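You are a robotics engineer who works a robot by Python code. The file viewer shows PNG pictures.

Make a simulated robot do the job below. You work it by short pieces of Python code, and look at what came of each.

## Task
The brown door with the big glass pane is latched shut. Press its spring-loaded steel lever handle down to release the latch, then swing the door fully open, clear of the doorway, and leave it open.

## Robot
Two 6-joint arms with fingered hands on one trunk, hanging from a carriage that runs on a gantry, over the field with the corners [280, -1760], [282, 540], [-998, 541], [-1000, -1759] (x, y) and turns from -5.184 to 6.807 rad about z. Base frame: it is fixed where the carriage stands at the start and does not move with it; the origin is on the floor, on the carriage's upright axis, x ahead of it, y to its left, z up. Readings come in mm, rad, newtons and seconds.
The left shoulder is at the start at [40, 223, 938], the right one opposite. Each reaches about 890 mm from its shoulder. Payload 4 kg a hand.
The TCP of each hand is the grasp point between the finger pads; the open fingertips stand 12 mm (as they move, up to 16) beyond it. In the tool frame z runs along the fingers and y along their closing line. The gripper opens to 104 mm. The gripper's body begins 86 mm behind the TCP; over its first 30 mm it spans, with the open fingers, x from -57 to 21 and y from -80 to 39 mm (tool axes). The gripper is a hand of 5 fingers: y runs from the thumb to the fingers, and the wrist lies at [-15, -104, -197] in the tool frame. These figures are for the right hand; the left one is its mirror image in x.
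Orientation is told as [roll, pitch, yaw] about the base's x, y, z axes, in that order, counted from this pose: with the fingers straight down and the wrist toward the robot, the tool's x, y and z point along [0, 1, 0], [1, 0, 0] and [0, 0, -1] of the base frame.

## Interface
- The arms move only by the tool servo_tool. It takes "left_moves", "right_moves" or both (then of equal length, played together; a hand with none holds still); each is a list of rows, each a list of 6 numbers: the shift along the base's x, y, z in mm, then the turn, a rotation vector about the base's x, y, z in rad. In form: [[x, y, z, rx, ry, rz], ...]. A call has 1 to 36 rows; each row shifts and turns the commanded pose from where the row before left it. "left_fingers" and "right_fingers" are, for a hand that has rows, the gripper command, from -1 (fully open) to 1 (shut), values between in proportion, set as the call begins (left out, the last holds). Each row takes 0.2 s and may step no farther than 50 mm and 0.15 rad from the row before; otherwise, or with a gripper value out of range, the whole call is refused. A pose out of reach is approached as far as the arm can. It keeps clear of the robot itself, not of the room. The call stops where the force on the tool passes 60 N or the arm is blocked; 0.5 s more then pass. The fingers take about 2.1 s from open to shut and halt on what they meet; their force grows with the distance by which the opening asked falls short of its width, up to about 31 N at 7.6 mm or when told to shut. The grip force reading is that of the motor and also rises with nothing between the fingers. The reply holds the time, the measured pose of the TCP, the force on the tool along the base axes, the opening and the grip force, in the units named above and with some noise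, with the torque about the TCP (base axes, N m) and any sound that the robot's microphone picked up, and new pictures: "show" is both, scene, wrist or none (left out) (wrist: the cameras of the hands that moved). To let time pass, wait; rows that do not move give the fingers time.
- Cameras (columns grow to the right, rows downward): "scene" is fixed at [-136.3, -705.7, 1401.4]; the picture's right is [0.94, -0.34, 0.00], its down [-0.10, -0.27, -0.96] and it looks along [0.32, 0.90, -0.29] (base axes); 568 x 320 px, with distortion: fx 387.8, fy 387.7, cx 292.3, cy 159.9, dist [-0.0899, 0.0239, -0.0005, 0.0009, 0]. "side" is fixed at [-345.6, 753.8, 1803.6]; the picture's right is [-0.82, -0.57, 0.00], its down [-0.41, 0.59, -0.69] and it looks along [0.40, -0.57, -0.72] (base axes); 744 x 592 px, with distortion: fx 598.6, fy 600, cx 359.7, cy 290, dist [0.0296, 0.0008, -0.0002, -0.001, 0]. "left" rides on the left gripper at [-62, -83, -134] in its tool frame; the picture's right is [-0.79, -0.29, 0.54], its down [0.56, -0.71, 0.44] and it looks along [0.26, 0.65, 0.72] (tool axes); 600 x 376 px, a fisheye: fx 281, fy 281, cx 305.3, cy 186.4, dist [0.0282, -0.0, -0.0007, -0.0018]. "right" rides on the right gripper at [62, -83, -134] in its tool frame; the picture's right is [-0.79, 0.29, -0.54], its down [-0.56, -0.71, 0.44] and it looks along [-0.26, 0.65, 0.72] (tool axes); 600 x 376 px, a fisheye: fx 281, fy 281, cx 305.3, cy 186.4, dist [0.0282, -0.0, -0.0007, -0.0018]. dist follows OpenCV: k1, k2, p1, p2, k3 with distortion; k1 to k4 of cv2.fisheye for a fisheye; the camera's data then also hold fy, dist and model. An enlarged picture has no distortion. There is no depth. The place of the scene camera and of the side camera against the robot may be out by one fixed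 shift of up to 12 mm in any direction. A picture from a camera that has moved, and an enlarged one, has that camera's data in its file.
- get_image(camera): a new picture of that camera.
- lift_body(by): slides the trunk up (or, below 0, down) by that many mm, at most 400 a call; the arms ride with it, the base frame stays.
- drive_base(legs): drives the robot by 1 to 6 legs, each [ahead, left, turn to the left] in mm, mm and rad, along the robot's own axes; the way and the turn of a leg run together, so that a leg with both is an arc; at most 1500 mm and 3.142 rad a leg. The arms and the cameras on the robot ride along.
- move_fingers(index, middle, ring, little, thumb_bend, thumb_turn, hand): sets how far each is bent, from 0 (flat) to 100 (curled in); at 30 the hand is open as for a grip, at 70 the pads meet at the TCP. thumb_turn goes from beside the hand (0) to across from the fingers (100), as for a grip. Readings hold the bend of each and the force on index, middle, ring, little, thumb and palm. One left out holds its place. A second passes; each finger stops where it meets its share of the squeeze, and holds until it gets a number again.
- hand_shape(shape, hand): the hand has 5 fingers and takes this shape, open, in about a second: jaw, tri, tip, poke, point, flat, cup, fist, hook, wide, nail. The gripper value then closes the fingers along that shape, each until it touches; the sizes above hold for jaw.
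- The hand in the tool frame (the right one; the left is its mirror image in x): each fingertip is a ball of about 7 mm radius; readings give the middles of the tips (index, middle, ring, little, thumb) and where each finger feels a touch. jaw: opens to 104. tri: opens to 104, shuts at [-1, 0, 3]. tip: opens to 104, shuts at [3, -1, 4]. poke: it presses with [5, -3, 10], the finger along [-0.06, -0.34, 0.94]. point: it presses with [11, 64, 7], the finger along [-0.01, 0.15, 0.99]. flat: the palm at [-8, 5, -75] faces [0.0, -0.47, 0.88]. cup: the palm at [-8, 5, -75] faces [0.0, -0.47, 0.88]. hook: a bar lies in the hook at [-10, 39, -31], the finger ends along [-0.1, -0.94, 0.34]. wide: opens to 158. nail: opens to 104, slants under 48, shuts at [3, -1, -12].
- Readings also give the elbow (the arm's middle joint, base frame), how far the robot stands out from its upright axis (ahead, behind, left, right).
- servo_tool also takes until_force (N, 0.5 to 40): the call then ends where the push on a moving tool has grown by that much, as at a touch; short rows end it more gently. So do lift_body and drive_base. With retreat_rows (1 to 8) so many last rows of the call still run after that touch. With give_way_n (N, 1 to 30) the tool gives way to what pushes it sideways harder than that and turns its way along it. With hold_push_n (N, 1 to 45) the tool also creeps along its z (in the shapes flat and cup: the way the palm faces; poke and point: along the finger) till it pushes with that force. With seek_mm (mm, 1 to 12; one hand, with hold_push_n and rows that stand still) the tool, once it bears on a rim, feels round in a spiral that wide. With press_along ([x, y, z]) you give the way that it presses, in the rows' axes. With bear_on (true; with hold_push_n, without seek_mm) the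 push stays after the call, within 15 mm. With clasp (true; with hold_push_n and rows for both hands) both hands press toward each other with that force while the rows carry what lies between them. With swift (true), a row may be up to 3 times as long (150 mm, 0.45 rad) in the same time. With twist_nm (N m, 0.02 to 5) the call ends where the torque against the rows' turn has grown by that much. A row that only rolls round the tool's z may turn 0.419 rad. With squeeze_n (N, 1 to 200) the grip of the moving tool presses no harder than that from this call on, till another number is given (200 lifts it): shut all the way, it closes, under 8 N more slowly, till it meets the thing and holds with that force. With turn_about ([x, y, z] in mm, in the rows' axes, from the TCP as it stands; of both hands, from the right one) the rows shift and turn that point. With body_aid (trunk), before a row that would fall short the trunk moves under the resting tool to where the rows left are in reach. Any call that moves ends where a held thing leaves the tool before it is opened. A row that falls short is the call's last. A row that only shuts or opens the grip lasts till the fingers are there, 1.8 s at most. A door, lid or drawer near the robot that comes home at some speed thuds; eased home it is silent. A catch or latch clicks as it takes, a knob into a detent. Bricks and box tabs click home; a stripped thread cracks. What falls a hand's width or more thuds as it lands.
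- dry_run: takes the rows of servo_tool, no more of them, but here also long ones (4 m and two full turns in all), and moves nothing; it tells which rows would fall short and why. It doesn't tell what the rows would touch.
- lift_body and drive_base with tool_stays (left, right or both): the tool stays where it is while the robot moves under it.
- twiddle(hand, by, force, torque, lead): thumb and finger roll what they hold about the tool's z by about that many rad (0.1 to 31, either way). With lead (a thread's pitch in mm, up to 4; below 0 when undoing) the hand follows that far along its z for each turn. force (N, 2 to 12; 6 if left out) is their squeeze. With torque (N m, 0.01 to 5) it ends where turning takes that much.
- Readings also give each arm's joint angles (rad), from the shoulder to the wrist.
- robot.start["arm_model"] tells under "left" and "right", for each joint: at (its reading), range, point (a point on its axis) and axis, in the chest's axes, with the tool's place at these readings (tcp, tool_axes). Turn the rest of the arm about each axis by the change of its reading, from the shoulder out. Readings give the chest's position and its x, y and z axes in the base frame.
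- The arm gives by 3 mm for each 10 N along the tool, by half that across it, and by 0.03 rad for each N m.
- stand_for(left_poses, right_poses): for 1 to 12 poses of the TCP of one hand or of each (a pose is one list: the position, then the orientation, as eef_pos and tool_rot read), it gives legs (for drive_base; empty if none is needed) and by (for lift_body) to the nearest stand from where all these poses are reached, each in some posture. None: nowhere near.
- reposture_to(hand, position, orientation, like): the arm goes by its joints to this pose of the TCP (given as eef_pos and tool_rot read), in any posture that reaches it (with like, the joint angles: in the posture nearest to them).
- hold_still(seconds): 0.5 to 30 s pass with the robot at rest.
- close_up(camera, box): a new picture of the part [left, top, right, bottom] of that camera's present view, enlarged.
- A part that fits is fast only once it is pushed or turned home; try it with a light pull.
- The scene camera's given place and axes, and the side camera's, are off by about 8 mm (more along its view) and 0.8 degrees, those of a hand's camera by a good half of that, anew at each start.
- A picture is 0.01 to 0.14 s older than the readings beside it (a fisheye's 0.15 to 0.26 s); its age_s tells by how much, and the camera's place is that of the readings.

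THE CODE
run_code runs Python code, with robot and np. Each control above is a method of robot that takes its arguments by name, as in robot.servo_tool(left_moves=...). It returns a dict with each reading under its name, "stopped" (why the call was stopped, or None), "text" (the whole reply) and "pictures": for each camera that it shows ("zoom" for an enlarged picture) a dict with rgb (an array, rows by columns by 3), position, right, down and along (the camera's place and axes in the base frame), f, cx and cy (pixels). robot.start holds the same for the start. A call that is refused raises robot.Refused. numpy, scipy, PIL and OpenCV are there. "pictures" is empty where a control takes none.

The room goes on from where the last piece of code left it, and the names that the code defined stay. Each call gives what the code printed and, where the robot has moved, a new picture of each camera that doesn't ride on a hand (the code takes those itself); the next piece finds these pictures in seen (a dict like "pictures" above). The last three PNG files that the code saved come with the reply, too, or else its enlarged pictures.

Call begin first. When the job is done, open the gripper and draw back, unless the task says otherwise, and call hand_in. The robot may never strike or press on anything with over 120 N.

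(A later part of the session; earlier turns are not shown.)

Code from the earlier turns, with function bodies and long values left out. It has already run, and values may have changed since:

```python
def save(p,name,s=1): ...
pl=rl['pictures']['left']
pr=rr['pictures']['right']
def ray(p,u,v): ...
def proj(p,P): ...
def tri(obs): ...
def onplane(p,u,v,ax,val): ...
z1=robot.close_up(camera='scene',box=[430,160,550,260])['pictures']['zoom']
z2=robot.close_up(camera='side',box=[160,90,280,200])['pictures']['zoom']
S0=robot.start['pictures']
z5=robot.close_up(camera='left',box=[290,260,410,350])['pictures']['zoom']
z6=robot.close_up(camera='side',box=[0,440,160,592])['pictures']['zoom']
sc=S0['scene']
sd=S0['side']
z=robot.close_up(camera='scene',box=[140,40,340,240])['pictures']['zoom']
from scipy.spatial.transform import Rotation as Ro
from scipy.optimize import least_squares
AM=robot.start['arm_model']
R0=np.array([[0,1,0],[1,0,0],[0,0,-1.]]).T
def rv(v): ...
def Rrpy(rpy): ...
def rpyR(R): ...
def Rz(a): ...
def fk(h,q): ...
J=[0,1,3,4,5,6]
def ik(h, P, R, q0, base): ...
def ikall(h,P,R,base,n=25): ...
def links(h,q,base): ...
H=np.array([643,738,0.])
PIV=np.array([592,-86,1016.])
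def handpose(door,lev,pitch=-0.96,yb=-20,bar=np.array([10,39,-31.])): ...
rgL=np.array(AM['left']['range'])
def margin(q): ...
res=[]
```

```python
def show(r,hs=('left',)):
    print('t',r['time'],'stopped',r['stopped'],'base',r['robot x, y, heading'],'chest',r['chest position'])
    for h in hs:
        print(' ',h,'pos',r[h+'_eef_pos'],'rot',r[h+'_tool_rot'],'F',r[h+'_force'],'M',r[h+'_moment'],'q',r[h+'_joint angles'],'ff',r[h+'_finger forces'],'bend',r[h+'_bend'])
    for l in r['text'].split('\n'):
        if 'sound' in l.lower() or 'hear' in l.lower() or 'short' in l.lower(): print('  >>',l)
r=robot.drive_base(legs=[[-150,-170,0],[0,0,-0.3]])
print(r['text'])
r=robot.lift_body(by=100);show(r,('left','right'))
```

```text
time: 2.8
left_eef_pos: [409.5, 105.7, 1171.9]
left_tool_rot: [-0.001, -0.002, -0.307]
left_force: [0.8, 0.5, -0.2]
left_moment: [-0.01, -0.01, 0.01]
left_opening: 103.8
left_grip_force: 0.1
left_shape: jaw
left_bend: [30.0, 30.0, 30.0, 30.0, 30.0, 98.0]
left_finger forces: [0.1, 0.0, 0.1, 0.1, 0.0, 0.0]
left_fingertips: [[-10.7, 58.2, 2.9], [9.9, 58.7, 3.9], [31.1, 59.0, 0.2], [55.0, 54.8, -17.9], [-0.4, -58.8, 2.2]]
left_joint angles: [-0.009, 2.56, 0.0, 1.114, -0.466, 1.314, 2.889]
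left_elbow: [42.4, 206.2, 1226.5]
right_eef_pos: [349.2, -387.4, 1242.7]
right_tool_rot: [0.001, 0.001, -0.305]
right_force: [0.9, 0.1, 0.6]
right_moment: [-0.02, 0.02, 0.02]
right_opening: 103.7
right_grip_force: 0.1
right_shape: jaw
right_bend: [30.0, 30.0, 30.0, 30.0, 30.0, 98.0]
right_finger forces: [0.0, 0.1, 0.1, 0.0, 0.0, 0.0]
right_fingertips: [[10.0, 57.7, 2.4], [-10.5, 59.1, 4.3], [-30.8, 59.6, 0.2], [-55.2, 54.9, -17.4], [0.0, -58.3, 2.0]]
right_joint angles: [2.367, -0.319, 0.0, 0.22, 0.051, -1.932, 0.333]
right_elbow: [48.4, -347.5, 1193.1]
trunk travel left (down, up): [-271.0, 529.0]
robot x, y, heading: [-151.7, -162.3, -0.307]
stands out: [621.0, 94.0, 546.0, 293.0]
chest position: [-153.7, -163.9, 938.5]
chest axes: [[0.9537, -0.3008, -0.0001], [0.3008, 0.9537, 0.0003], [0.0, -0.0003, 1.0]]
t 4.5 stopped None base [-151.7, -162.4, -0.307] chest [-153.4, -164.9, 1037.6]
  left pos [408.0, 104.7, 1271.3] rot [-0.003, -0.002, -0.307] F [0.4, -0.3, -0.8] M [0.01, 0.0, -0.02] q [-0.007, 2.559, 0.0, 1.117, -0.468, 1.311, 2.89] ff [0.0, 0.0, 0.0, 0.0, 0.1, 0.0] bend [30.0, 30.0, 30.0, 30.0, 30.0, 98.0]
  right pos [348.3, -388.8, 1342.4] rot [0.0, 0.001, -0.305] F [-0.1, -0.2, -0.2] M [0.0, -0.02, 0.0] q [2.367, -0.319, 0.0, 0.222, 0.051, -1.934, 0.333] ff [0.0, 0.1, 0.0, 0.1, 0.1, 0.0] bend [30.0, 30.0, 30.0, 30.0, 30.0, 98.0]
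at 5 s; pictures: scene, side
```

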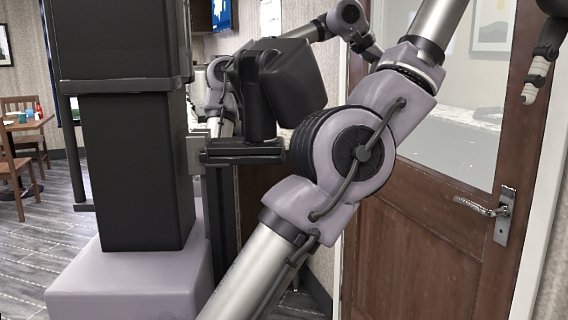

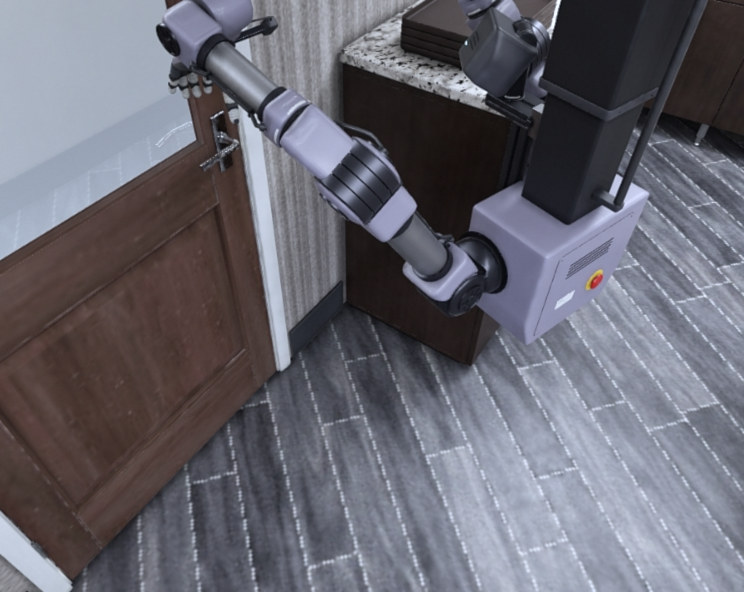

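```python
def getbase(r):
    b=r['robot x, y, heading'];c=r['chest position'];return (c[0],c[1],b[2],c[2])
base=getbase(r)
Rg=Rrpy([0,-0.96,0])
for P in ([595,-30,966],[430,40,1060],[400,80,1080]):
    print(P,ikall('left',P,Rg,base,12))
qt=ikall('left',[430,40,1060],Rg,base,12)[0]
q0=np.array(r['left_joint angles'])
for s in np.linspace(0,1,11):
    L=links('left',q0+(qt-q0)*s,base);print(round(s,1),L[3].round(),L[5].round(),L[7].round())
```

```text
[595, -30, 966] [array([ 0.56,  0.08,  0.  ,  1.86, -0.35, -0.86,  0.29])]
[430, 40, 1060] [array([ 0.54,  0.36,  0.  ,  2.51, -0.12, -1.51,  0.31]), array([-0.13,  1.74,  0.  ,  2.51, -0.11, -1.28,  1.8 ]), array([ 0.53,  1.37,  0.  ,  2.45, -2.73,  1.33, -2.05])]
[400, 80, 1080] []
0.0 [  40.  206. 1325.] [ 314.  150. 1468.] [ 409.  104. 1271.]
0.1 [  45.  266. 1278.] [ 328.  210. 1401.] [ 450.  122. 1236.]
0.2 [  52.  312. 1219.] [ 338.  243. 1330.] [ 485.  124. 1210.]
0.3 [  63.  342. 1152.] [ 344.  252. 1260.] [ 511.  119. 1195.]
0.4 [  76.  355. 1080.] [ 344.  241. 1200.] [ 527.  112. 1188.]
0.5 [  93.  350. 1008.] [ 338.  214. 1152.] [ 533.  109. 1183.]
0.6 [111. 326. 940.] [ 325.  178. 1118.] [ 530.  107. 1173.]
0.7 [130. 286. 880.] [ 305.  139. 1098.] [ 518.  103. 1155.]
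0.8 [148. 232. 832.] [ 278.  104. 1089.] [ 498.   92. 1128.]
0.9 [162. 166. 796.] [ 245.   75. 1087.] [ 469.   71. 1095.]
1.0 [171.  93. 776.] [ 208.   55. 1088.] [ 430.   40. 1060.]
at 5 s; pictures: none, as the robot has not moved
```

```python
r=robot.drive_base(legs=[[-180,0,0]]);base=getbase(r);show(r)
Pt=[340,70,1050]
qs=ikall('left',Pt,Rg,base,12);print(qs)
qt=min(qs,key=lambda q:np.abs(q-np.array([.56,.2,0,2.2,-.2,-1.2,.3])).sum())
r=robot.reposture_to(hand='left',position=Pt,orientation=[0,-0.96,0],like=qt.tolist());show(r)
r=robot.hand_shape(shape='hook',hand='left');show(r);print(r['left_fingertips'],r['left_opening'])
p=robot.get_image(camera='left')['pictures']['left'];save(p,'l.png',2);pl1=p
```

```text
t 6.3 stopped None base [-321.1, -109.9, -0.307] chest [-324.2, -110.8, 1037.2]
  left pos [238.3, 159.1, 1271.5] rot [-0.003, -0.002, -0.307] F [-0.4, 0.4, -0.1] M [-0.01, -0.01, 0.02] q [-0.007, 2.559, 0.0, 1.115, -0.466, 1.312, 2.889] ff [0.1, 0.0, 0.0, 0.0, 0.0, 0.0] bend [30.0, 30.0, 30.0, 30.0, 30.0, 98.0]
[array([ 0.62,  0.22,  0.  ,  2.22, -0.19, -1.28,  0.23]), array([-0.37,  2.23,  0.  ,  2.24, -0.12, -1.16,  2.36])]
t 9.8 stopped None base [-321.6, -109.7, -0.307] chest [-324.4, -110.7, 1037.3]
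  left pos [338.7, 70.4, 1050.0] rot [0.001, -0.959, 0.0] F [-0.1, -1.0, -0.7] M [0.0, -0.05, 0.0] q [-0.367, 2.225, 0.0, 2.239, -0.124, -1.155, 2.356] ff [0.0, 0.0, 0.0, 0.0, 0.1, 0.0] bend [30.0, 30.0, 30.0, 30.0, 30.0, 98.0]
t 11.4 stopped None base [-321.6, -109.7, -0.307] chest [-324.5, -110.7, 1037.2]
  left pos [338.6, 70.3, 1050.0] rot [0.001, -0.959, 0.0] F [0.0, -0.8, -0.3] M [0.01, 0.02, -0.02] q [-0.365, 2.225, 0.0, 2.238, -0.124, -1.155, 2.356] ff [0.0, 0.0, 0.1, 0.0, 0.1, 0.0] bend [58.0, 50.0, 54.0, 62.0, 77.0, 13.0]
[[-9.5, 34.3, -16.2], [10.0, 38.8, -8.3], [28.8, 33.9, -12.7], [48.9, 24.5, -28.2], [-49.0, 48.0, -42.0]] 39.7
at 11 s; pictures: scene, side, l.png
```

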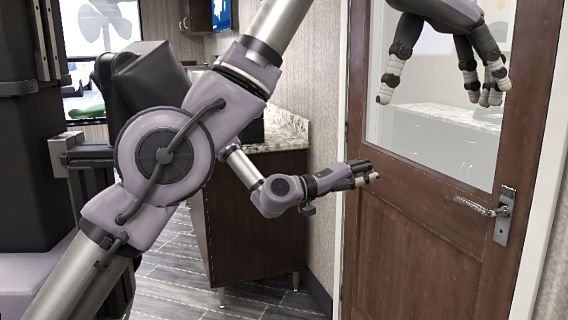

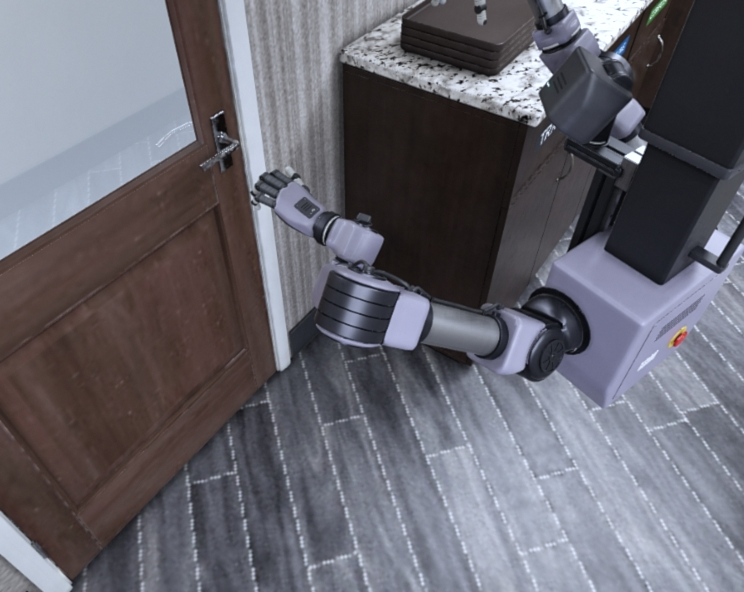

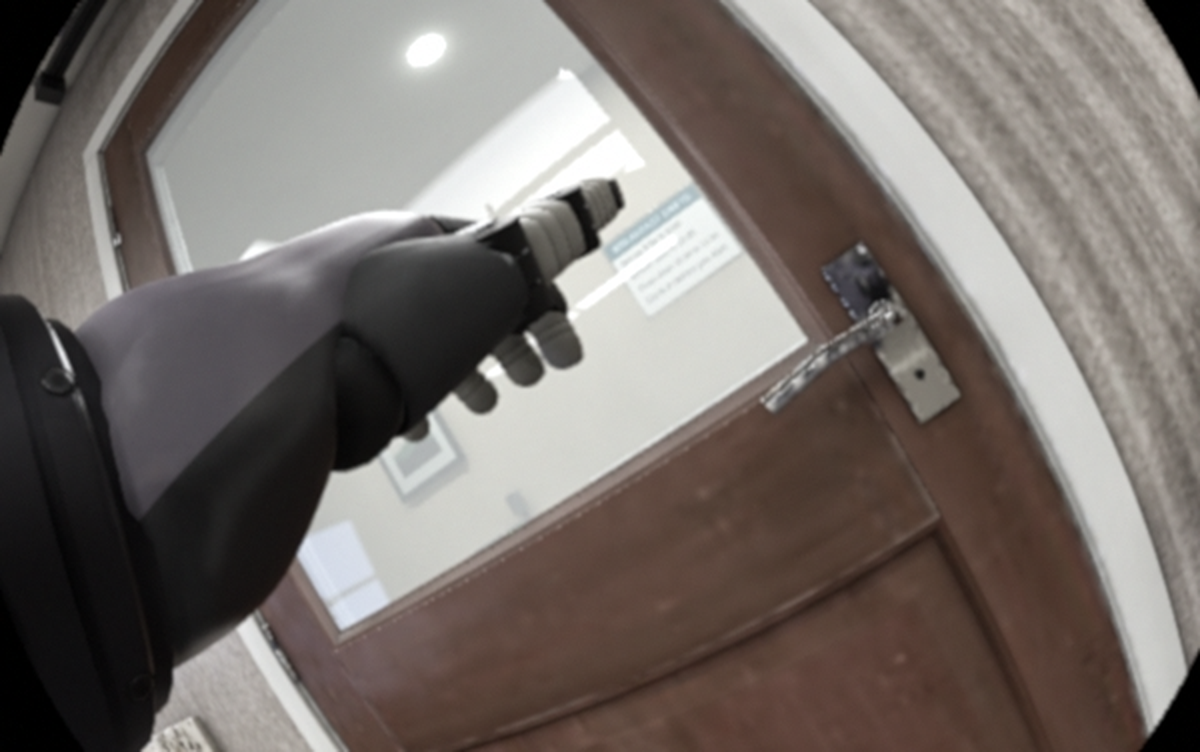

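```python
print(r['text'][:1500]); print(qt)
qn=np.array(r['left_joint angles'])
for base_ in [(-190,-152,-0.307,1037),(-190,-152,-0.307,940)]:
    print(base_)
    q=qn
    for d,l in [(0,0),(0,.25),(0,.5),(0,.8),(.1,.8),(.1,.4),(.1,0),(.2,0)]:
        q,e=ik('left',*handpose(d,l),q,base_);print(d,l,q,round(e,1),links('left',q,base_)[3].round())
base=getbase(r)
for s in np.linspace(0,1,11):
    L=links('left',qn+(np.array([.62,.22,0,2.22,-.19,-1.28,.23])-qn)*s,base);print(round(s,1),L[3].round(),L[5].round(),L[7].round())
```

```text
time: 11.4
left_eef_pos: [338.6, 70.3, 1050.0]
left_tool_rot: [0.001, -0.959, 0.0]
left_force: [0.0, -0.8, -0.3]
left_moment: [0.01, 0.02, -0.02]
left_opening: 39.7
left_grip_force: 0.0
left_shape: hook
left_bend: [58.0, 50.0, 54.0, 62.0, 77.0, 13.0]
left_finger forces: [0.0, 0.0, 0.1, 0.0, 0.1, 0.0]
left_fingertips: [[-9.5, 34.3, -16.2], [10.0, 38.8, -8.3], [28.8, 33.9, -12.7], [48.9, 24.5, -28.2], [-49.0, 48.0, -42.0]]
left_joint angles: [-0.365, 2.225, 0.0, 2.238, -0.124, -1.155, 2.356]
left_elbow: [-37.5, 317.3, 1222.6]
right_eef_pos: [176.2, -335.4, 1343.1]
right_tool_rot: [0.0, 0.001, -0.305]
right_force: [0.0, -0.1, 0.4]
right_moment: [-0.03, 0.0, -0.02]
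right_opening: 103.6
right_grip_force: 0.0
right_shape: jaw
right_bend: [30.0, 30.0, 30.0, 30.0, 30.0, 98.0]
right_finger forces: [0.1, 0.1, 0.0, 0.0, 0.1, 0.0]
right_fingertips: [[10.0, 57.7, 2.4], [-10.5, 59.1, 4.3], [-30.8, 59.6, 0.2], [-55.2, 54.9, -17.4], [0.0, -58.3, 2.0]]
right_joint angles: [2.372, -0.318, 0.0, 0.209, 0.052, -1.929, 0.333]
right_elbow: [-123.7, -294.2, 1290.8]
trunk travel left (down, up): [-371.0, 429.0]
robot x, y, heading: [-321.6, -109.7, -0.307]
stands out: [621.0, 94.0, 578.0, 293.0]
chest position: [-324.5, -110.7, 1037.2]
chest axes: [[0.9536, -0.301, 0.0], [0.301, 0.9536, 0.0], [0.0, 0.0, 1.0]]
[ 0.62  0.22  0.    2.22 -0.19 -1.28  0.23]
(-190, -152, -0.307, 1037)
0 0 [-0.79  2.57  0.    1.78 -0.2  -1.06  2.86] 30.9 [ 188.  159. 1218.]
0 0.25 [-0.78  2.57  0.    1.84 -0.15 -1.09  3.  ] 46.9 [ 186.  159. 1221.]
0 0.5 [-0.69  2.57  0.    1.92 -0.03 -1.03  3.  ] 101.0 [ 170.  164. 1240.]
0 0.8 [-0.52  2.32  0.    2.07 -0.06 -0.93  3.  ] 167.1 [ 128.  245. 1226.]
0.1 0.8 [-0.51  2.08  0.    2.23 -0.31 -1.03  3.  ] 115.7 [ 109.  303. 1168.]
0.1 0.4 [-0.69  2.43  0.    2.1  -0.26 -1.21  3.  ] 41.7 [ 163.  207. 1218.]
0.1 0 [-0.71  2.49  0.    2.03 -0.26 -1.21  2.75] 0.0 [ 170.  186. 1225.]
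0.2 0 [-0.58  2.13  0.    2.24 -0.49 -1.17  2.47] 0.0 [ 124.  288. 1173.]
(-190, -152, -0.307, 940)
0 0 [-0.58  2.57  0.    1.8  -0.13 -0.89  2.76] 30.7 [ 148.  171. 1164.]
0 0.25 [-0.61  2.57  0.    1.81 -0.13 -0.93  3.  ] 36.4 [ 153.  170. 1160.]
0 0.5 [-0.53  2.57  0.    1.9   0.03 -0.9   3.  ] 76.3 [ 136.  175. 1174.]
0 0.8 [-0.42  2.57  0.    1.92  0.26 -0.71  3.  ] 138.8 [ 111.  183. 1191.]
0.1 0.8 [-0.33  2.18  0.    2.22 -0.13 -0.95  3.  ] 93.0 [  89.  289. 1118.]
0.1 0.4 [-0.49  2.49  0.    2.09 -0.13 -1.06  3.  ] 17.9 [ 126.  201. 1168.]
0.1 0 [-0.45  2.49  0.    2.05 -0.14 -1.    2.64] 0.0 [ 119.  203. 1173.]
0.2 0 [-0.27  2.11  0.    2.29 -0.24 -0.98  2.28] 0.0 [  77.  307. 1102.]
0.0 [ -38.  319. 1222.] [ 118.   85. 1078.] [ 339.   70. 1050.]
0.1 [ -60.  364. 1175.] [ 116.  116. 1088.] [ 339.  119. 1069.]
0.2 [ -76.  394. 1117.] [ 112.  142. 1091.] [ 335.  161. 1077.]
0.3 [ -85.  408. 1053.] [ 109.  162. 1088.] [ 330.  193. 1075.]
0.4 [-86. 405. 987.] [ 107.  174. 1081.] [ 327.  213. 1066.]
0.5 [-78. 385. 925.] [ 108.  177. 1073.] [ 326.  220. 1053.]
0.6 [-64. 349. 869.] [ 110.  173. 1066.] [ 328.  214. 1040.]
0.7 [-44. 299. 825.] [ 113.  160. 1061.] [ 332.  194. 1031.]
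0.8 [-23. 238. 794.] [ 117.  141. 1060.] [ 337.  162. 1028.]
0.9 [ -2. 168. 780.] [ 119.  115. 1066.] [ 341.  120. 1034.]
1.0 [ 13.  95. 781.] [ 119.   85. 1078.] [ 341.   70. 1051.]
at 11 s; pictures: none, as the robot has not moved
```

```python
try:
    r=robot.reposture_to(hand='left',position=[340,70,1050],orientation=[0,-0.96,0],like=[.62,.22,0,2.22,-.19,-1.28,.23]);show(r);print(r['text'][:300])
except robot.Refused as e: print('refused',e)
```

```text
t 11.8 stopped None base [-321.6, -109.7, -0.307] chest [-324.5, -110.7, 1037.2]
  left pos [338.6, 70.3, 1050.0] rot [0.001, -0.959, 0.0] F [-0.9, -0.5, -0.3] M [-0.01, 0.02, -0.02] q [-0.365, 2.225, 0.0, 2.238, -0.124, -1.154, 2.356] ff [0.0, 0.1, 0.0, 0.0, 0.0, 0.1] bend [59.0, 53.0, 58.0, 67.0, 73.0, 14.0]
time: 11.8
left_eef_pos: [338.6, 70.3, 1050.0]
left_tool_rot: [0.001, -0.959, 0.0]
left_force: [-0.9, -0.5, -0.3]
left_moment: [-0.01, 0.02, -0.02]
left_opening: 39.7
left_grip_force: 0.1
left_shape: hook
left_bend: [59.0, 53.0, 58.0, 67.0, 73.0, 14.0]
left_finger forces: [0.0, 0.1, 0.0, 0.0, 0.0, 0
at 12 s; pictures: scene, side
```

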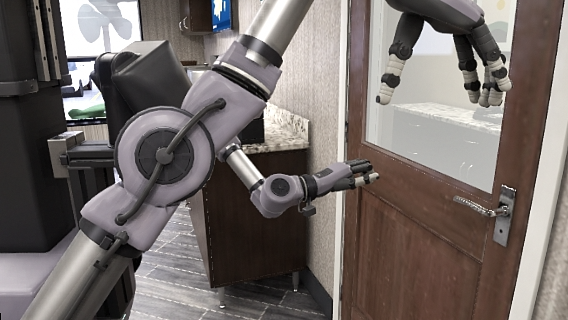

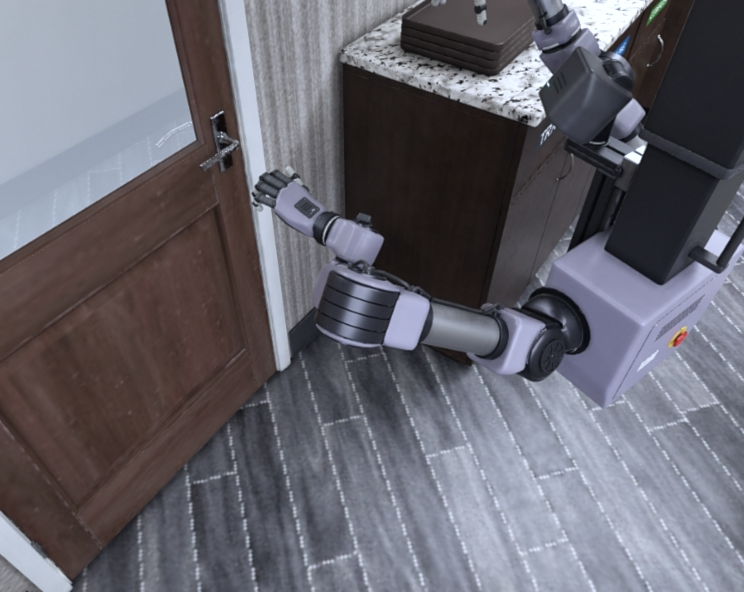

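```python
qd=np.array([.62,.22,0,2.22,-.19,-1.28,.23])
def wpose(h,q,base):
    p,R,_=fk(h,q);B=Rz(base[2]);return B@p+[base[0],base[1],base[3]],B@R
for s in (0.35,0.7,1.0):
    q=qn+(qd-qn)*s;P,R=wpose('left',q,base)
    print(s,q,P,rpyR(R),ikall('left',P,R,base,10))
    try:
        r=robot.reposture_to(hand='left',position=P.tolist(),orientation=rpyR(R).tolist(),like=q.tolist());show(r)
    except robot.Refused as e: print('refused',e);break
    if np.abs(np.array(r['left_joint angles'])-q).max()>0.15: break
```

```text
0.35 [-0.02  1.52  0.    2.23 -0.15 -1.2   1.61] [ 328.56  204.45 1071.16] [-0.03 -1.02  0.26] [array([ 0.35,  0.92,  0.  ,  2.23, -0.15, -1.23,  0.91]), array([-0.02,  1.52,  0.  ,  2.23, -0.15, -1.2 ,  1.61])]
refused it found no way there; nothing moved
at 12 s; pictures: scene, side
```

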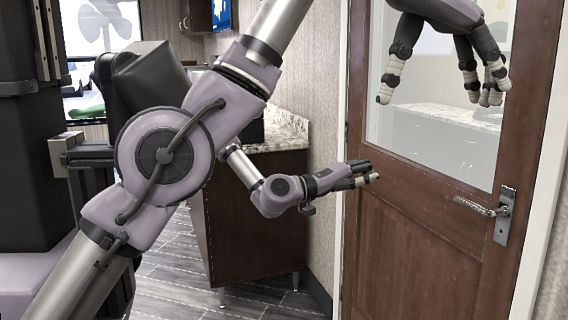

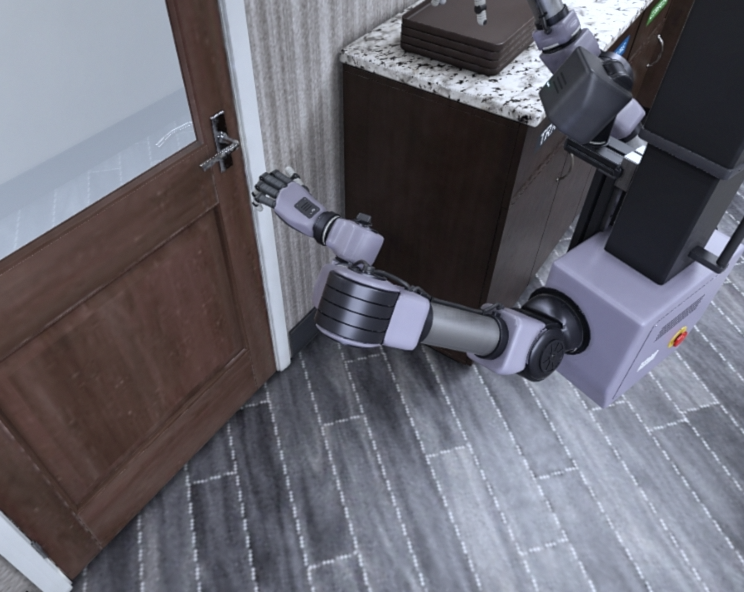

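```python
def cur(r,h): return np.array(r[h+'_eef_pos']),Rrpy(r[h+'_tool_rot'])
def rows_from(P0,R0_,poses,ds=25,da=0.1):
    rows=[]
    for P,R in poses:
        d=np.array(P)-P0;w=Ro.from_matrix(R@R0_.T).as_rotvec()
        n=max(1,int(np.ceil(max(np.linalg.norm(d)/ds,np.linalg.norm(w)/da))))
        rows+=[np.r_[d/n,w/n].tolist()]*n;P0=np.array(P,float);R0_=R
    return rows
poses=[wpose('left',qn+(qd-qn)*s,base) for s in np.linspace(0,1,13)[1:]]
rows=rows_from(*cur(r,'left'),poses,50,.15)
d=robot.dry_run(left_moves=rows);print(len(rows),d['text'])
qm=qn.copy();qm[5]=-0.5;qm[3]=1.9
qd2=qd.copy();qd2[5]=-0.5;qd2[3]=1.9
poses=[wpose('left',qn+(qm-qn)*s,base) for s in (.5,1)]+[wpose('left',qm+(qd2-qm)*s,base) for s in np.linspace(0,1,13)[1:]]
for P,R in poses: print(P,rpyR(R))
rows=rows_from(*cur(r,'left'),poses,50,.15)
d=robot.dry_run(left_moves=rows);print(len(rows),d['text'])
```

```text
12 every row is in reach
left fingertips at the last pose, as now bent (base frame): [[347.0, 61.0, 1088.0], [355.0, 80.0, 1087.0], [347.0, 99.0, 1085.0], [329.0, 118.0, 1086.0], [336.0, 20.0, 1114.0]]
[ 374.78   72.08 1039.91] [ 0.02 -0.84 -0.12]
[ 399.05   81.54 1034.95] [ 0.01 -0.71 -0.22]
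[ 398.9   121.26 1049.3 ] [ 0.03 -0.78 -0.21]
[ 397.21  154.78 1056.4 ] [ 0.05 -0.84 -0.21]
[ 395.33  180.79 1057.5 ] [ 0.06 -0.9  -0.2 ]
[ 394.33  198.3  1054.24] [ 0.08 -0.95 -0.2 ]
[ 394.9   206.65 1048.53] [ 0.09 -1.01 -0.2 ]
[ 397.29  205.56 1042.45] [ 0.1  -1.06 -0.2 ]
[ 401.32  195.13 1038.08] [ 0.12 -1.12 -0.22]
[ 406.4   175.83 1037.38] [ 0.14 -1.17 -0.23]
[ 411.51  148.52 1042.08] [ 0.17 -1.22 -0.27]
[ 415.36  114.32 1053.52] [ 0.22 -1.28 -0.32]
[ 416.41   74.68 1072.57] [ 0.3  -1.33 -0.41]
[ 413.02   31.19 1099.6 ] [ 0.45 -1.38 -0.57]
17 every row is in reach
left fingertips at the last pose, as now bent (base frame): [[402.0, 21.0, 1134.0], [411.0, 38.0, 1138.0], [408.0, 58.0, 1135.0], [394.0, 80.0, 1129.0], [375.0, -19.0, 1149.0]]
at 12 s; pictures: scene, side
```

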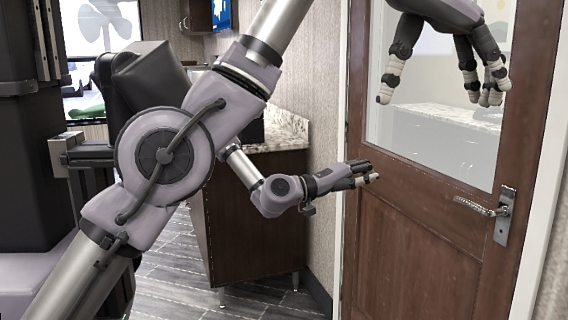

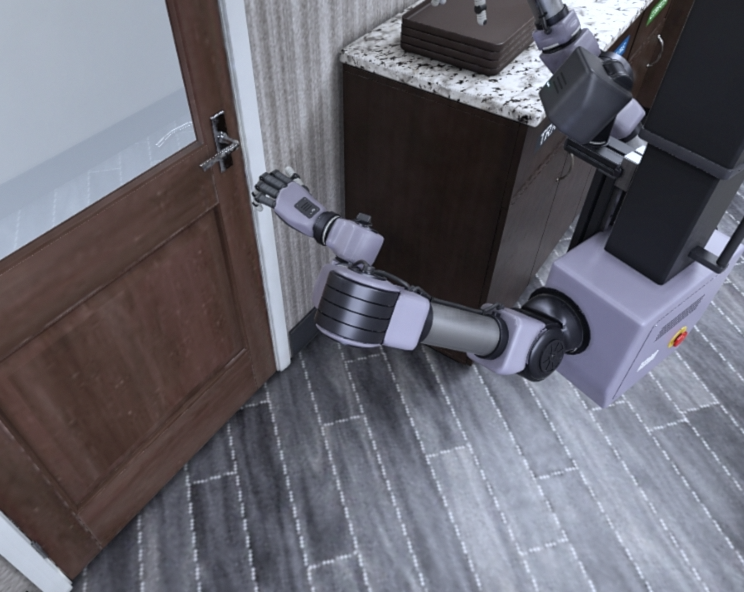

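```python
poses=[wpose('left',qn+(qm-qn)*s,base) for s in (.5,1)]+[wpose('left',qm+(qd2-qm)*s,base) for s in np.linspace(0,.4,9)[1:]]
r=robot.servo_tool(left_moves=rows_from(*cur(r,'left'),poses,25,.08));show(r)
q=qm+(qd2-qm)*.75;P,R=wpose('left',q,base);print(q)
try:
    r=robot.reposture_to(hand='left',position=P.tolist(),orientation=rpyR(R).tolist(),like=q.tolist());show(r)
except robot.Refused as e: print('refused',e)
```

```text
t 15.2 stopped None base [-321.6, -109.7, -0.307] chest [-324.5, -110.7, 1037.3]
  left pos [395.3, 204.2, 1049.7] rot [0.085, -1.002, -0.198] F [-0.9, 0.0, 0.5] M [0.0, 0.0, 0.03] q [-0.016, 1.478, 0.0, 1.883, -0.237, -0.49, 1.646] ff [0.0, 0.1, 0.0, 0.0, 0.1, 0.0] bend [59.0, 53.0, 58.0, 67.0, 73.0, 14.0]
[ 0.37  0.72  0.    1.9  -0.17 -0.5   0.76]
t 17.0 stopped None base [-321.6, -109.7, -0.307] chest [-324.5, -110.6, 1037.2]
  left pos [410.7, 148.7, 1041.3] rot [0.164, -1.223, -0.264] F [-0.8, 0.2, -0.2] M [-0.01, -0.01, 0.02] q [-0.515, 2.018, 0.0, 1.787, -0.77, -0.981, 2.674] ff [0.0, 0.1, 0.0, 0.0, 0.0, 0.0] bend [59.0, 53.0, 58.0, 67.0, 73.0, 14.0]
at 17 s; pictures: scene, side
```

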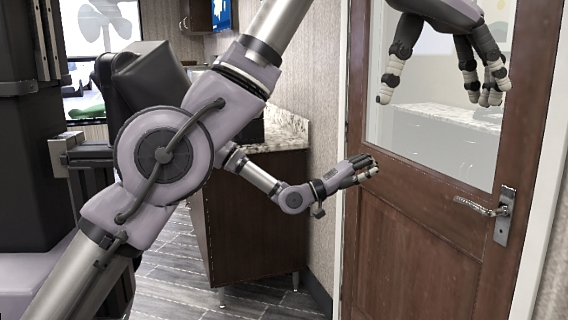

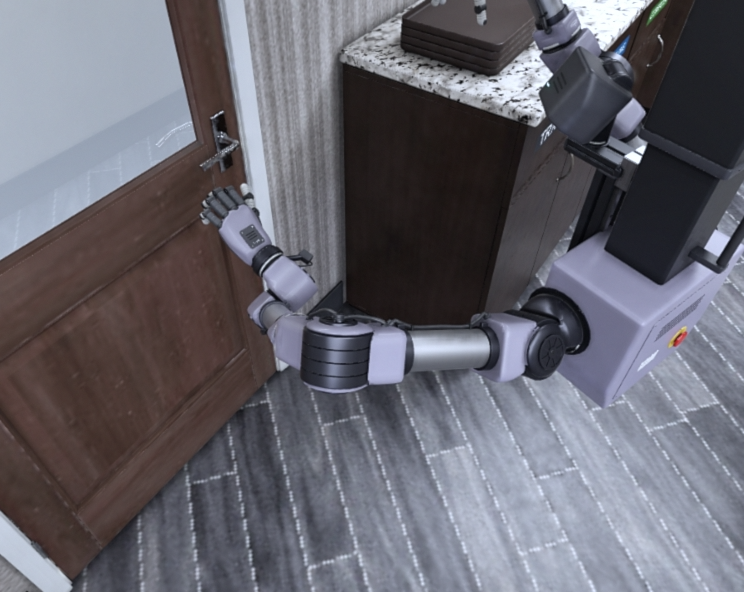

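```python
qc=np.array(r['left_joint angles'])
for Pt in ([400,0,1030],[420,-30,1000],[380,-20,950]):
    qs=ikall('left',Pt,Rg,base,14);print(Pt,qs)
    print(robot.dry_run(left_moves=rows_from(*cur(r,'left'),[(Pt,Rg)],50,.15))['text'])
    q=qs[0]
    print(np.array([links('left',qc+(q-qc)*s,base)[7] for s in np.linspace(0,1,7)]).round().tolist())
```

```text
[400, 0, 1030] [array([ 0.7 , -0.04,  0.  ,  1.94, -0.38, -1.05,  0.15])]
left hand would fall short: row 3 (row 3: joint 2 at its end (1 is at the shoulder); short by 24.0 mm and 0.052 rad; another posture of the arm reaches the last pose; with body_aid the robot looks for a place from which the rows are in reach)
left fingertips at the last pose, as now bent (base frame): [[406.0, -9.0, 1067.0], [414.0, 10.0, 1067.0], [406.0, 29.0, 1065.0], [387.0, 48.0, 1066.0], [395.0, -50.0, 1093.0]]
[[411.0, 148.0, 1041.0], [395.0, 254.0, 1051.0], [378.0, 311.0, 1020.0], [376.0, 306.0, 974.0], [389.0, 241.0, 945.0], [404.0, 131.0, 961.0], [400.0, 0.0, 1030.0]]
[420, -30, 1000] [array([ 0.67, -0.11,  0.  ,  1.82, -0.48, -0.91,  0.2 ])]
left hand would fall short: row 3, 4 (row 3: joint 2 at its end (1 is at the shoulder); short by 11.0 mm and 0.017 rad; another posture of the arm reaches the last pose; with body_aid the robot looks for a place from which the rows are in reach)
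left fingertips at the last pose, as now bent (base frame): [[426.0, -39.0, 1038.0], [434.0, -20.0, 1037.0], [426.0, -1.0, 1035.0], [407.0, 18.0, 1036.0], [415.0, -80.0, 1064.0]]
[[411.0, 148.0, 1041.0], [398.0, 259.0, 1044.0], [383.0, 317.0, 1004.0], [384.0, 309.0, 949.0], [402.0, 236.0, 914.0], [422.0, 115.0, 927.0], [420.0, -30.0, 1000.0]]
[380, -20, 950] [array([ 0.48, -0.14,  0.  ,  1.96, -0.49, -0.85,  0.19])]
left hand would fall short: row 4 (row 4: joint 2 at its end (1 is at the shoulder); short by 47.0 mm and 0.07 rad; another posture of the arm reaches the last pose; with body_aid the robot looks for a place from which the rows are in reach)
left fingertips at the last pose, as now bent (base frame): [[386.0, -29.0, 988.0], [394.0, -10.0, 987.0], [386.0, 9.0, 985.0], [367.0, 28.0, 986.0], [375.0, -70.0, 1014.0]]
[[411.0, 148.0, 1041.0], [394.0, 248.0, 1024.0], [376.0, 293.0, 973.0], [369.0, 278.0, 917.0], [375.0, 209.0, 883.0], [384.0, 102.0, 891.0], [380.0, -20.0, 950.0]]
at 17 s; pictures: scene, side
```

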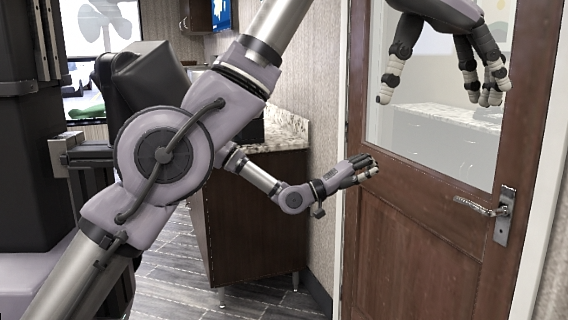

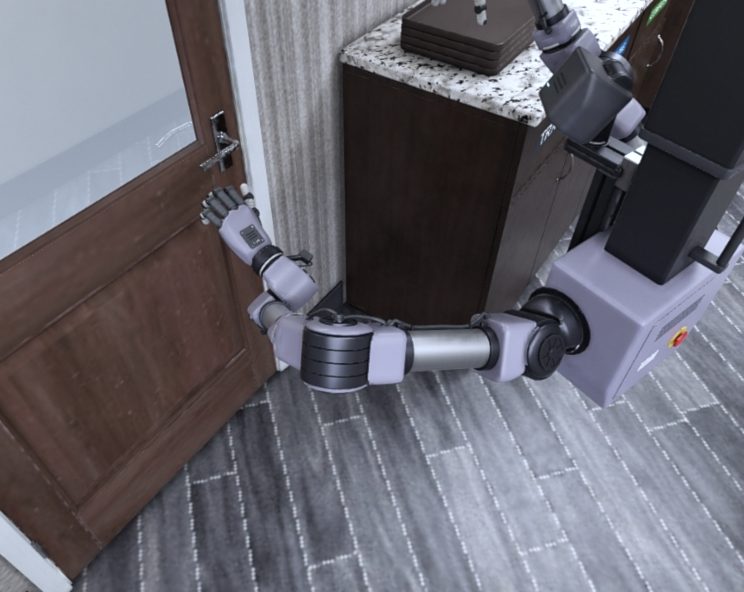

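```python
qs_=qm+(qd2-qm)*.38
poses=[wpose('left',qc+(qs_-qc)*s,base) for s in np.linspace(0,1,8)[1:]]
r=robot.servo_tool(left_moves=rows_from(*cur(r,'left'),poses,25,.08));show(r)
qc=np.array(r['left_joint angles']);q=np.array([0.7,-0.04,0,1.94,-0.38,-1.05,0.15])
print(np.array([links('left',qc+(q-qc)*s,base)[7] for s in np.linspace(0,1,7)]).round().tolist())
try:
    r=robot.reposture_to(hand='left',position=[400,0,1030],orientation=[0,-0.96,0],like=q.tolist());show(r)
except robot.Refused as e: print('refused',e)
```

```text
t 19.1 stopped None base [-321.6, -109.7, -0.307] chest [-324.5, -110.6, 1037.3]
  left pos [394.2, 204.5, 1051.5] rot [0.092, -0.985, -0.206] F [-0.1, 0.2, 0.5] M [0.02, 0.0, 0.02] q [-0.003, 1.48, 0.0, 1.895, -0.168, -0.496, 1.578] ff [0.1, 0.0, 0.0, 0.0, 0.0, 0.0] bend [59.0, 53.0, 58.0, 67.0, 73.0, 14.0]
[[395.0, 204.0, 1051.0], [398.0, 222.0, 1038.0], [403.0, 219.0, 1021.0], [408.0, 192.0, 1006.0], [413.0, 144.0, 1000.0], [412.0, 78.0, 1008.0], [399.0, -1.0, 1033.0]]
refused it found no way there; nothing moved
at 19 s; pictures: scene, side
```

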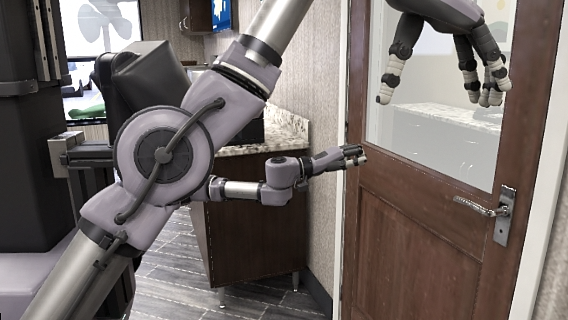

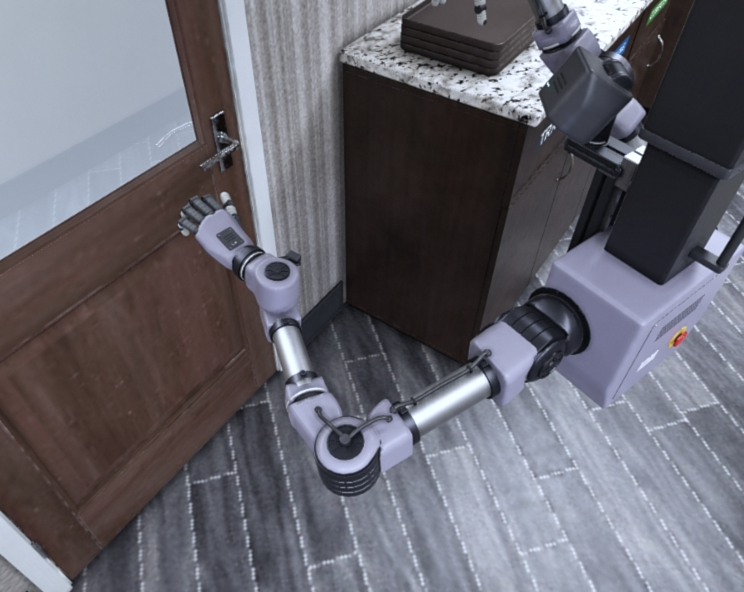

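```python
def detJ(h,q):
    p,R,_=fk(h,q);Jm=[]
    for j in J:
        qq=q.copy();qq[j]+=1e-4;p2,R2,_=fk(h,qq);Jm.append(np.r_[(p2-p)/300,Ro.from_matrix(R2@R.T).as_rotvec()]/1e-4)
    return np.linalg.det(Jm)
for q3 in (2.45,2.3,2.0,1.7,1.4,1.1):
    ds=[(abs(detJ('left',np.array([0,q1,0,q3,-.17,-.7,1.5]))),q1) for q1 in np.arange(.6,1.9,.02)]
    q=np.array([0,1.3,0,q3,-.17,-.7,1.5])
    print(q3,round(min(ds)[1],2),wpose('left',q,base)[0],links('left',q,base)[3])
```

```text
2.45 1.1 [ 244.13   27.32 1065.05] [-89.95 396.71 945.17]
2.3 1.2 [ 298.17   78.26 1047.03] [-89.95 396.71 945.17]
2.0 1.32 [ 379.37  201.11 1007.7 ] [-89.95 396.71 945.17]
1.7 1.38 [418.99 342.54 966.95] [-89.95 396.71 945.17]
1.4 1.42 [413.5  489.91 928.41] [-89.95 396.71 945.17]
1.1 1.44 [363.38 630.05 895.54] [-89.95 396.71 945.17]
at 19 s; pictures: none, as the robot has not moved
```

```python
def jrows(h,qa,qb,base,n):
    ps=[wpose(h,qa+(qb-qa)*s,base) for s in np.linspace(0,1,n+1)]
    return rows_from(*ps[0],ps[1:],45,.14)
qc=np.array(r['left_joint angles'])
qa=np.array([0,1.28,0,2.42,-.17,-.7,1.5])
qb=qc.copy();qb[3]=2.42;qb[5]=-.7
r=robot.servo_tool(left_moves=jrows('left',qc,qb,base,10)+jrows('left',qb,qa,base,5));show(r)
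qc=np.array(r['left_joint angles'])
qb=qc.copy();qb[3]=1.6;qb[1]-=0.1
r=robot.servo_tool(left_moves=jrows('left',qc,qb,base,10));show(r);print(qb)
```

```text
t 22.3 stopped None base [-321.6, -109.7, -0.307] chest [-324.6, -110.9, 1037.2]
  left pos [256.4, 37.0, 1060.4] rot [-0.195, -1.063, -0.267] F [-0.5, 0.0, -0.6] M [0.01, -0.04, -0.01] q [0.002, 1.281, 0.0, 2.419, -0.164, -0.7, 1.503] ff [0.0, 0.0, 0.1, 0.0, 0.0, 0.0] bend [59.0, 53.0, 58.0, 67.0, 73.0, 14.0]
t 24.9 stopped None base [-321.6, -109.7, -0.307] chest [-324.4, -111.0, 1037.2]
  left pos [416.6, 377.3, 897.1] rot [-0.158, -0.785, 0.474] F [0.0, 0.1, -0.2] M [0.0, -0.01, -0.02] q [-0.023, 1.203, 0.0, 1.604, -0.175, -0.693, 1.539] ff [0.1, 0.1, 0.1, 0.1, 0.0, 0.0] bend [59.0, 53.0, 58.0, 67.0, 73.0, 14.0]
[ 0.    1.18  0.    1.6  -0.16 -0.7   1.5 ]
at 25 s; pictures: scene, side
```

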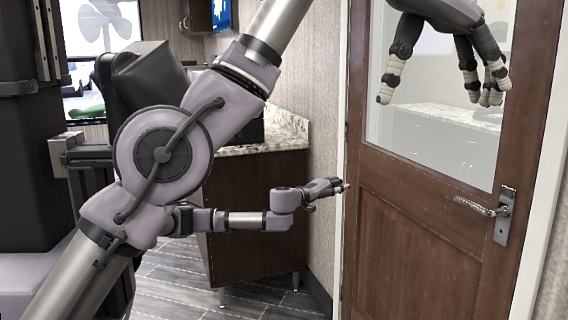

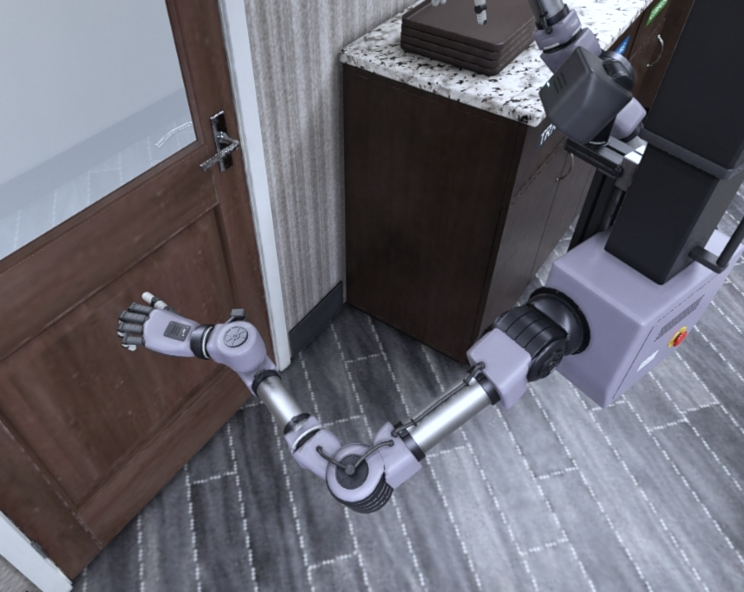

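```python
qc=np.array(r['left_joint angles'])
qt=min(ikall('left',[410,40,1020],Rg,base,14),key=lambda q:q[1]);print(qt)
print(np.array([links('left',qc+(qt-qc)*s,base)[7] for s in np.linspace(0,1,7)]).round().tolist())
rows=jrows('left',qc,qt,base,18);print(robot.dry_run(left_moves=rows)['text'])
r=robot.servo_tool(left_moves=rows,show='wrist');show(r)
pl2=robot.get_image(camera='left')['pictures']['left'];save(pl2,'l.png',2)
```

```text
[ 0.65  0.12  0.    1.94 -0.27 -1.04  0.23]
[[417.0, 378.0, 898.0], [419.0, 337.0, 884.0], [424.0, 285.0, 884.0], [428.0, 225.0, 898.0], [429.0, 162.0, 926.0], [424.0, 100.0, 968.0], [410.0, 40.0, 1020.0]]
every row is in reach
left fingertips at the last pose, as now bent (base frame): [[417.0, 32.0, 1057.0], [424.0, 51.0, 1057.0], [417.0, 70.0, 1054.0], [398.0, 89.0, 1055.0], [406.0, -9.0, 1084.0]]
t 28.8 stopped None base [-321.6, -109.7, -0.307] chest [-324.5, -111.0, 1037.2]
  left pos [408.8, 41.2, 1020.3] rot [-0.005, -0.961, 0.014] F [0.6, 0.7, 0.6] M [-0.05, -0.02, 0.01] q [0.658, 0.117, 0.0, 1.944, -0.286, -1.04, 0.237] ff [0.0, 0.0, 0.1, 0.0, 0.1, 0.1] bend [59.0, 53.0, 58.0, 67.0, 73.0, 14.0]
at 29 s; pictures: scene, side, l.png
```

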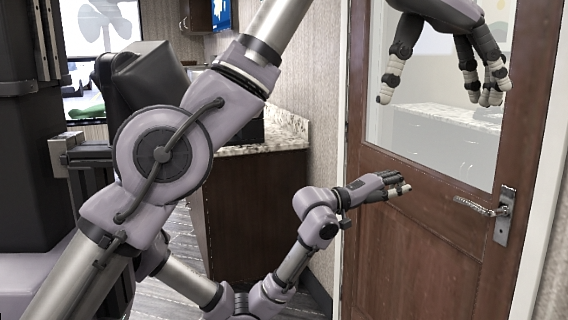

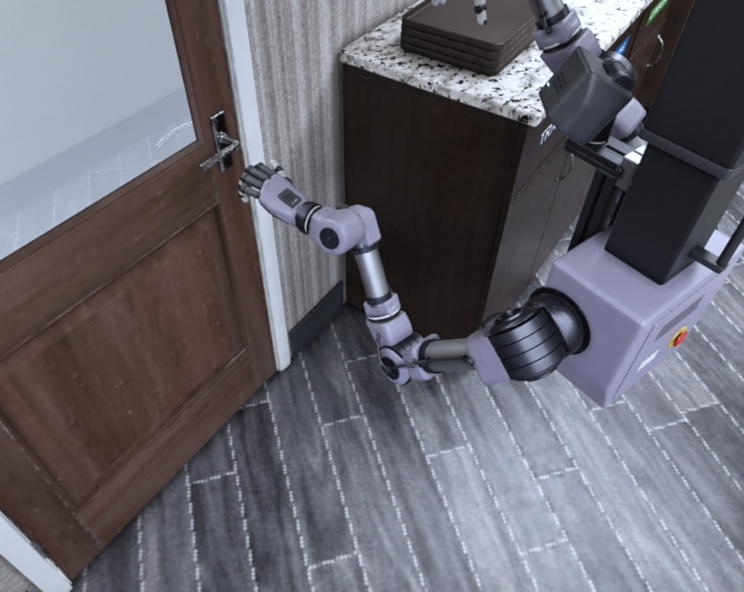

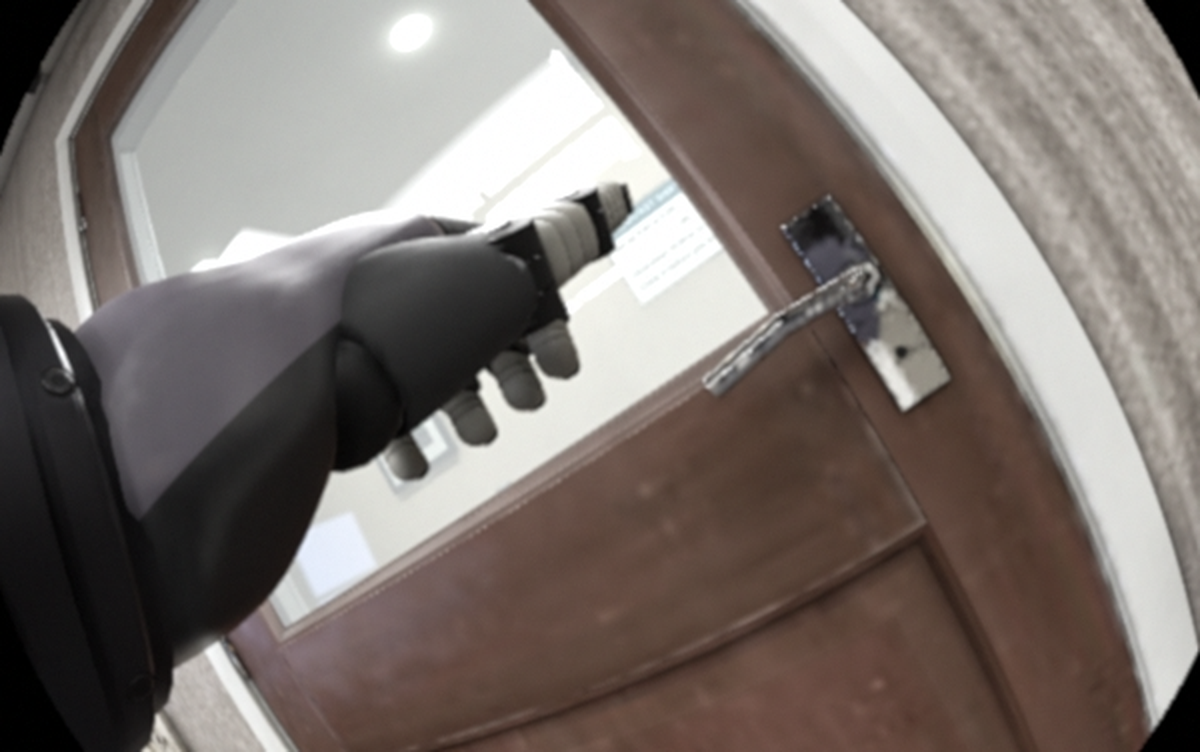

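```python
print('tip',tri([(pl1,766/2,405/2),(pl2,711/2,387/2),(z1,163,118),(z2,275,420),(pr,341/2,445/2),(pl,1105/2,73/2)]))
print('tip L only',tri([(pl1,766/2,405/2),(pl2,711/2,387/2),(pl,1105/2,73/2)]))
print('tip wrist only',tri([(pl1,766/2,405/2),(pl2,711/2,387/2),(pr,341/2,445/2)]))
print('elbow',tri([(pl1,882/2,313/2),(pl2,862/2,278/2),(pr,487/2,533/2)]),tri([(pl1,882/2,313/2),(pl2,862/2,278/2),(z2,460,288)]))
print('plateTL',tri([(pl1,822/2,270/2),(pl2,781/2,227/2),(pr,526/2,431/2)]))
print('plateTR',tri([(pl1,862/2,242/2),(pl2,829/2,196/2),(pr,575/2,463/2)]))
print(r['left_fingertips'])
for g in (-0.5,0,0.5,1,-1):
    r=robot.servo_tool(left_moves=[[0]*6]*(5 if g!=-1 else 10),left_fingers=g);print(g,r['left_bend'],r['left_fingertips'],r['left_opening'])
    if g in(0,1):
        save(robot.close_up(camera='scene',box=[330,150,440,225])['pictures']['zoom'],f'z{g}.png',1.5)
save(robot.close_up(camera='scene',box=[330,150,440,225])['pictures']['zoom'],f'z3.png',1.5)
```

```text
tip (array([ 589.2,   30.3, 1021.4]), [6.1, 11.6, 11.9, 6.1, 9.9, 3.1])
tip L only (array([ 589.7,   31.3, 1025.9]), [3.9, 8.9, 5.6])
tip wrist only (array([ 594.3,   27.8, 1027.8]), [8.2, 4.5, 4.5])
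elbow (array([ 595.1,  -82.9, 1032.9]), [10.0, 5.6, 4.4]) (array([ 578.6,  -75.4, 1031.4]), [5.9, 10.0, 5.4])
plateTL (array([ 642.7,  -67.3, 1089.4]), [7.4, 6.8, 0.7])
plateTR (array([ 642.9, -107.1, 1088.3]), [5.9, 7.0, 1.5])
[[-9.0, 33.2, -17.0], [10.1, 37.0, -10.0], [29.1, 30.0, -15.6], [49.0, 21.2, -31.0], [-50.5, 48.2, -40.4]]
-0.5 [74.0, 71.0, 73.0, 75.0, 76.0, 14.0] [[-7.4, 19.9, -24.6], [10.6, 21.9, -18.0], [28.2, 17.0, -23.8], [47.0, 10.8, -36.6], [-49.0, 48.2, -42.3]] 30.3
0 [80.0, 78.0, 79.0, 82.0, 76.0, 13.0] [[-8.3, 11.5, -32.7], [10.5, 13.0, -27.9], [27.0, 7.7, -33.9], [45.0, 3.9, -45.3], [-49.0, 48.2, -42.3]] 20.6
0.5 [88.0, 86.0, 86.0, 89.0, 76.0, 13.0] [[-7.3, 6.3, -44.3], [9.9, 5.4, -40.4], [27.0, 3.0, -43.5], [43.7, -0.4, -54.6], [-48.3, 48.8, -42.0]] 9.7
1 [100.0, 100.0, 99.0, 96.0, 82.0, 13.0] [[-7.3, 2.9, -60.9], [10.5, 2.4, -57.8], [27.4, 0.4, -61.8], [44.3, -1.0, -63.6], [-39.0, 52.4, -43.9]] 0.5
-1 [60.0, 53.0, 57.0, 67.0, 75.0, 13.0] [[-8.3, 33.7, -15.7], [9.8, 37.3, -9.7], [29.5, 31.4, -15.2], [48.3, 21.2, -29.7], [-50.7, 48.9, -41.6]] 39.7
at 39 s; pictures: scene, side, z0.png, z1.png, z3.png
```

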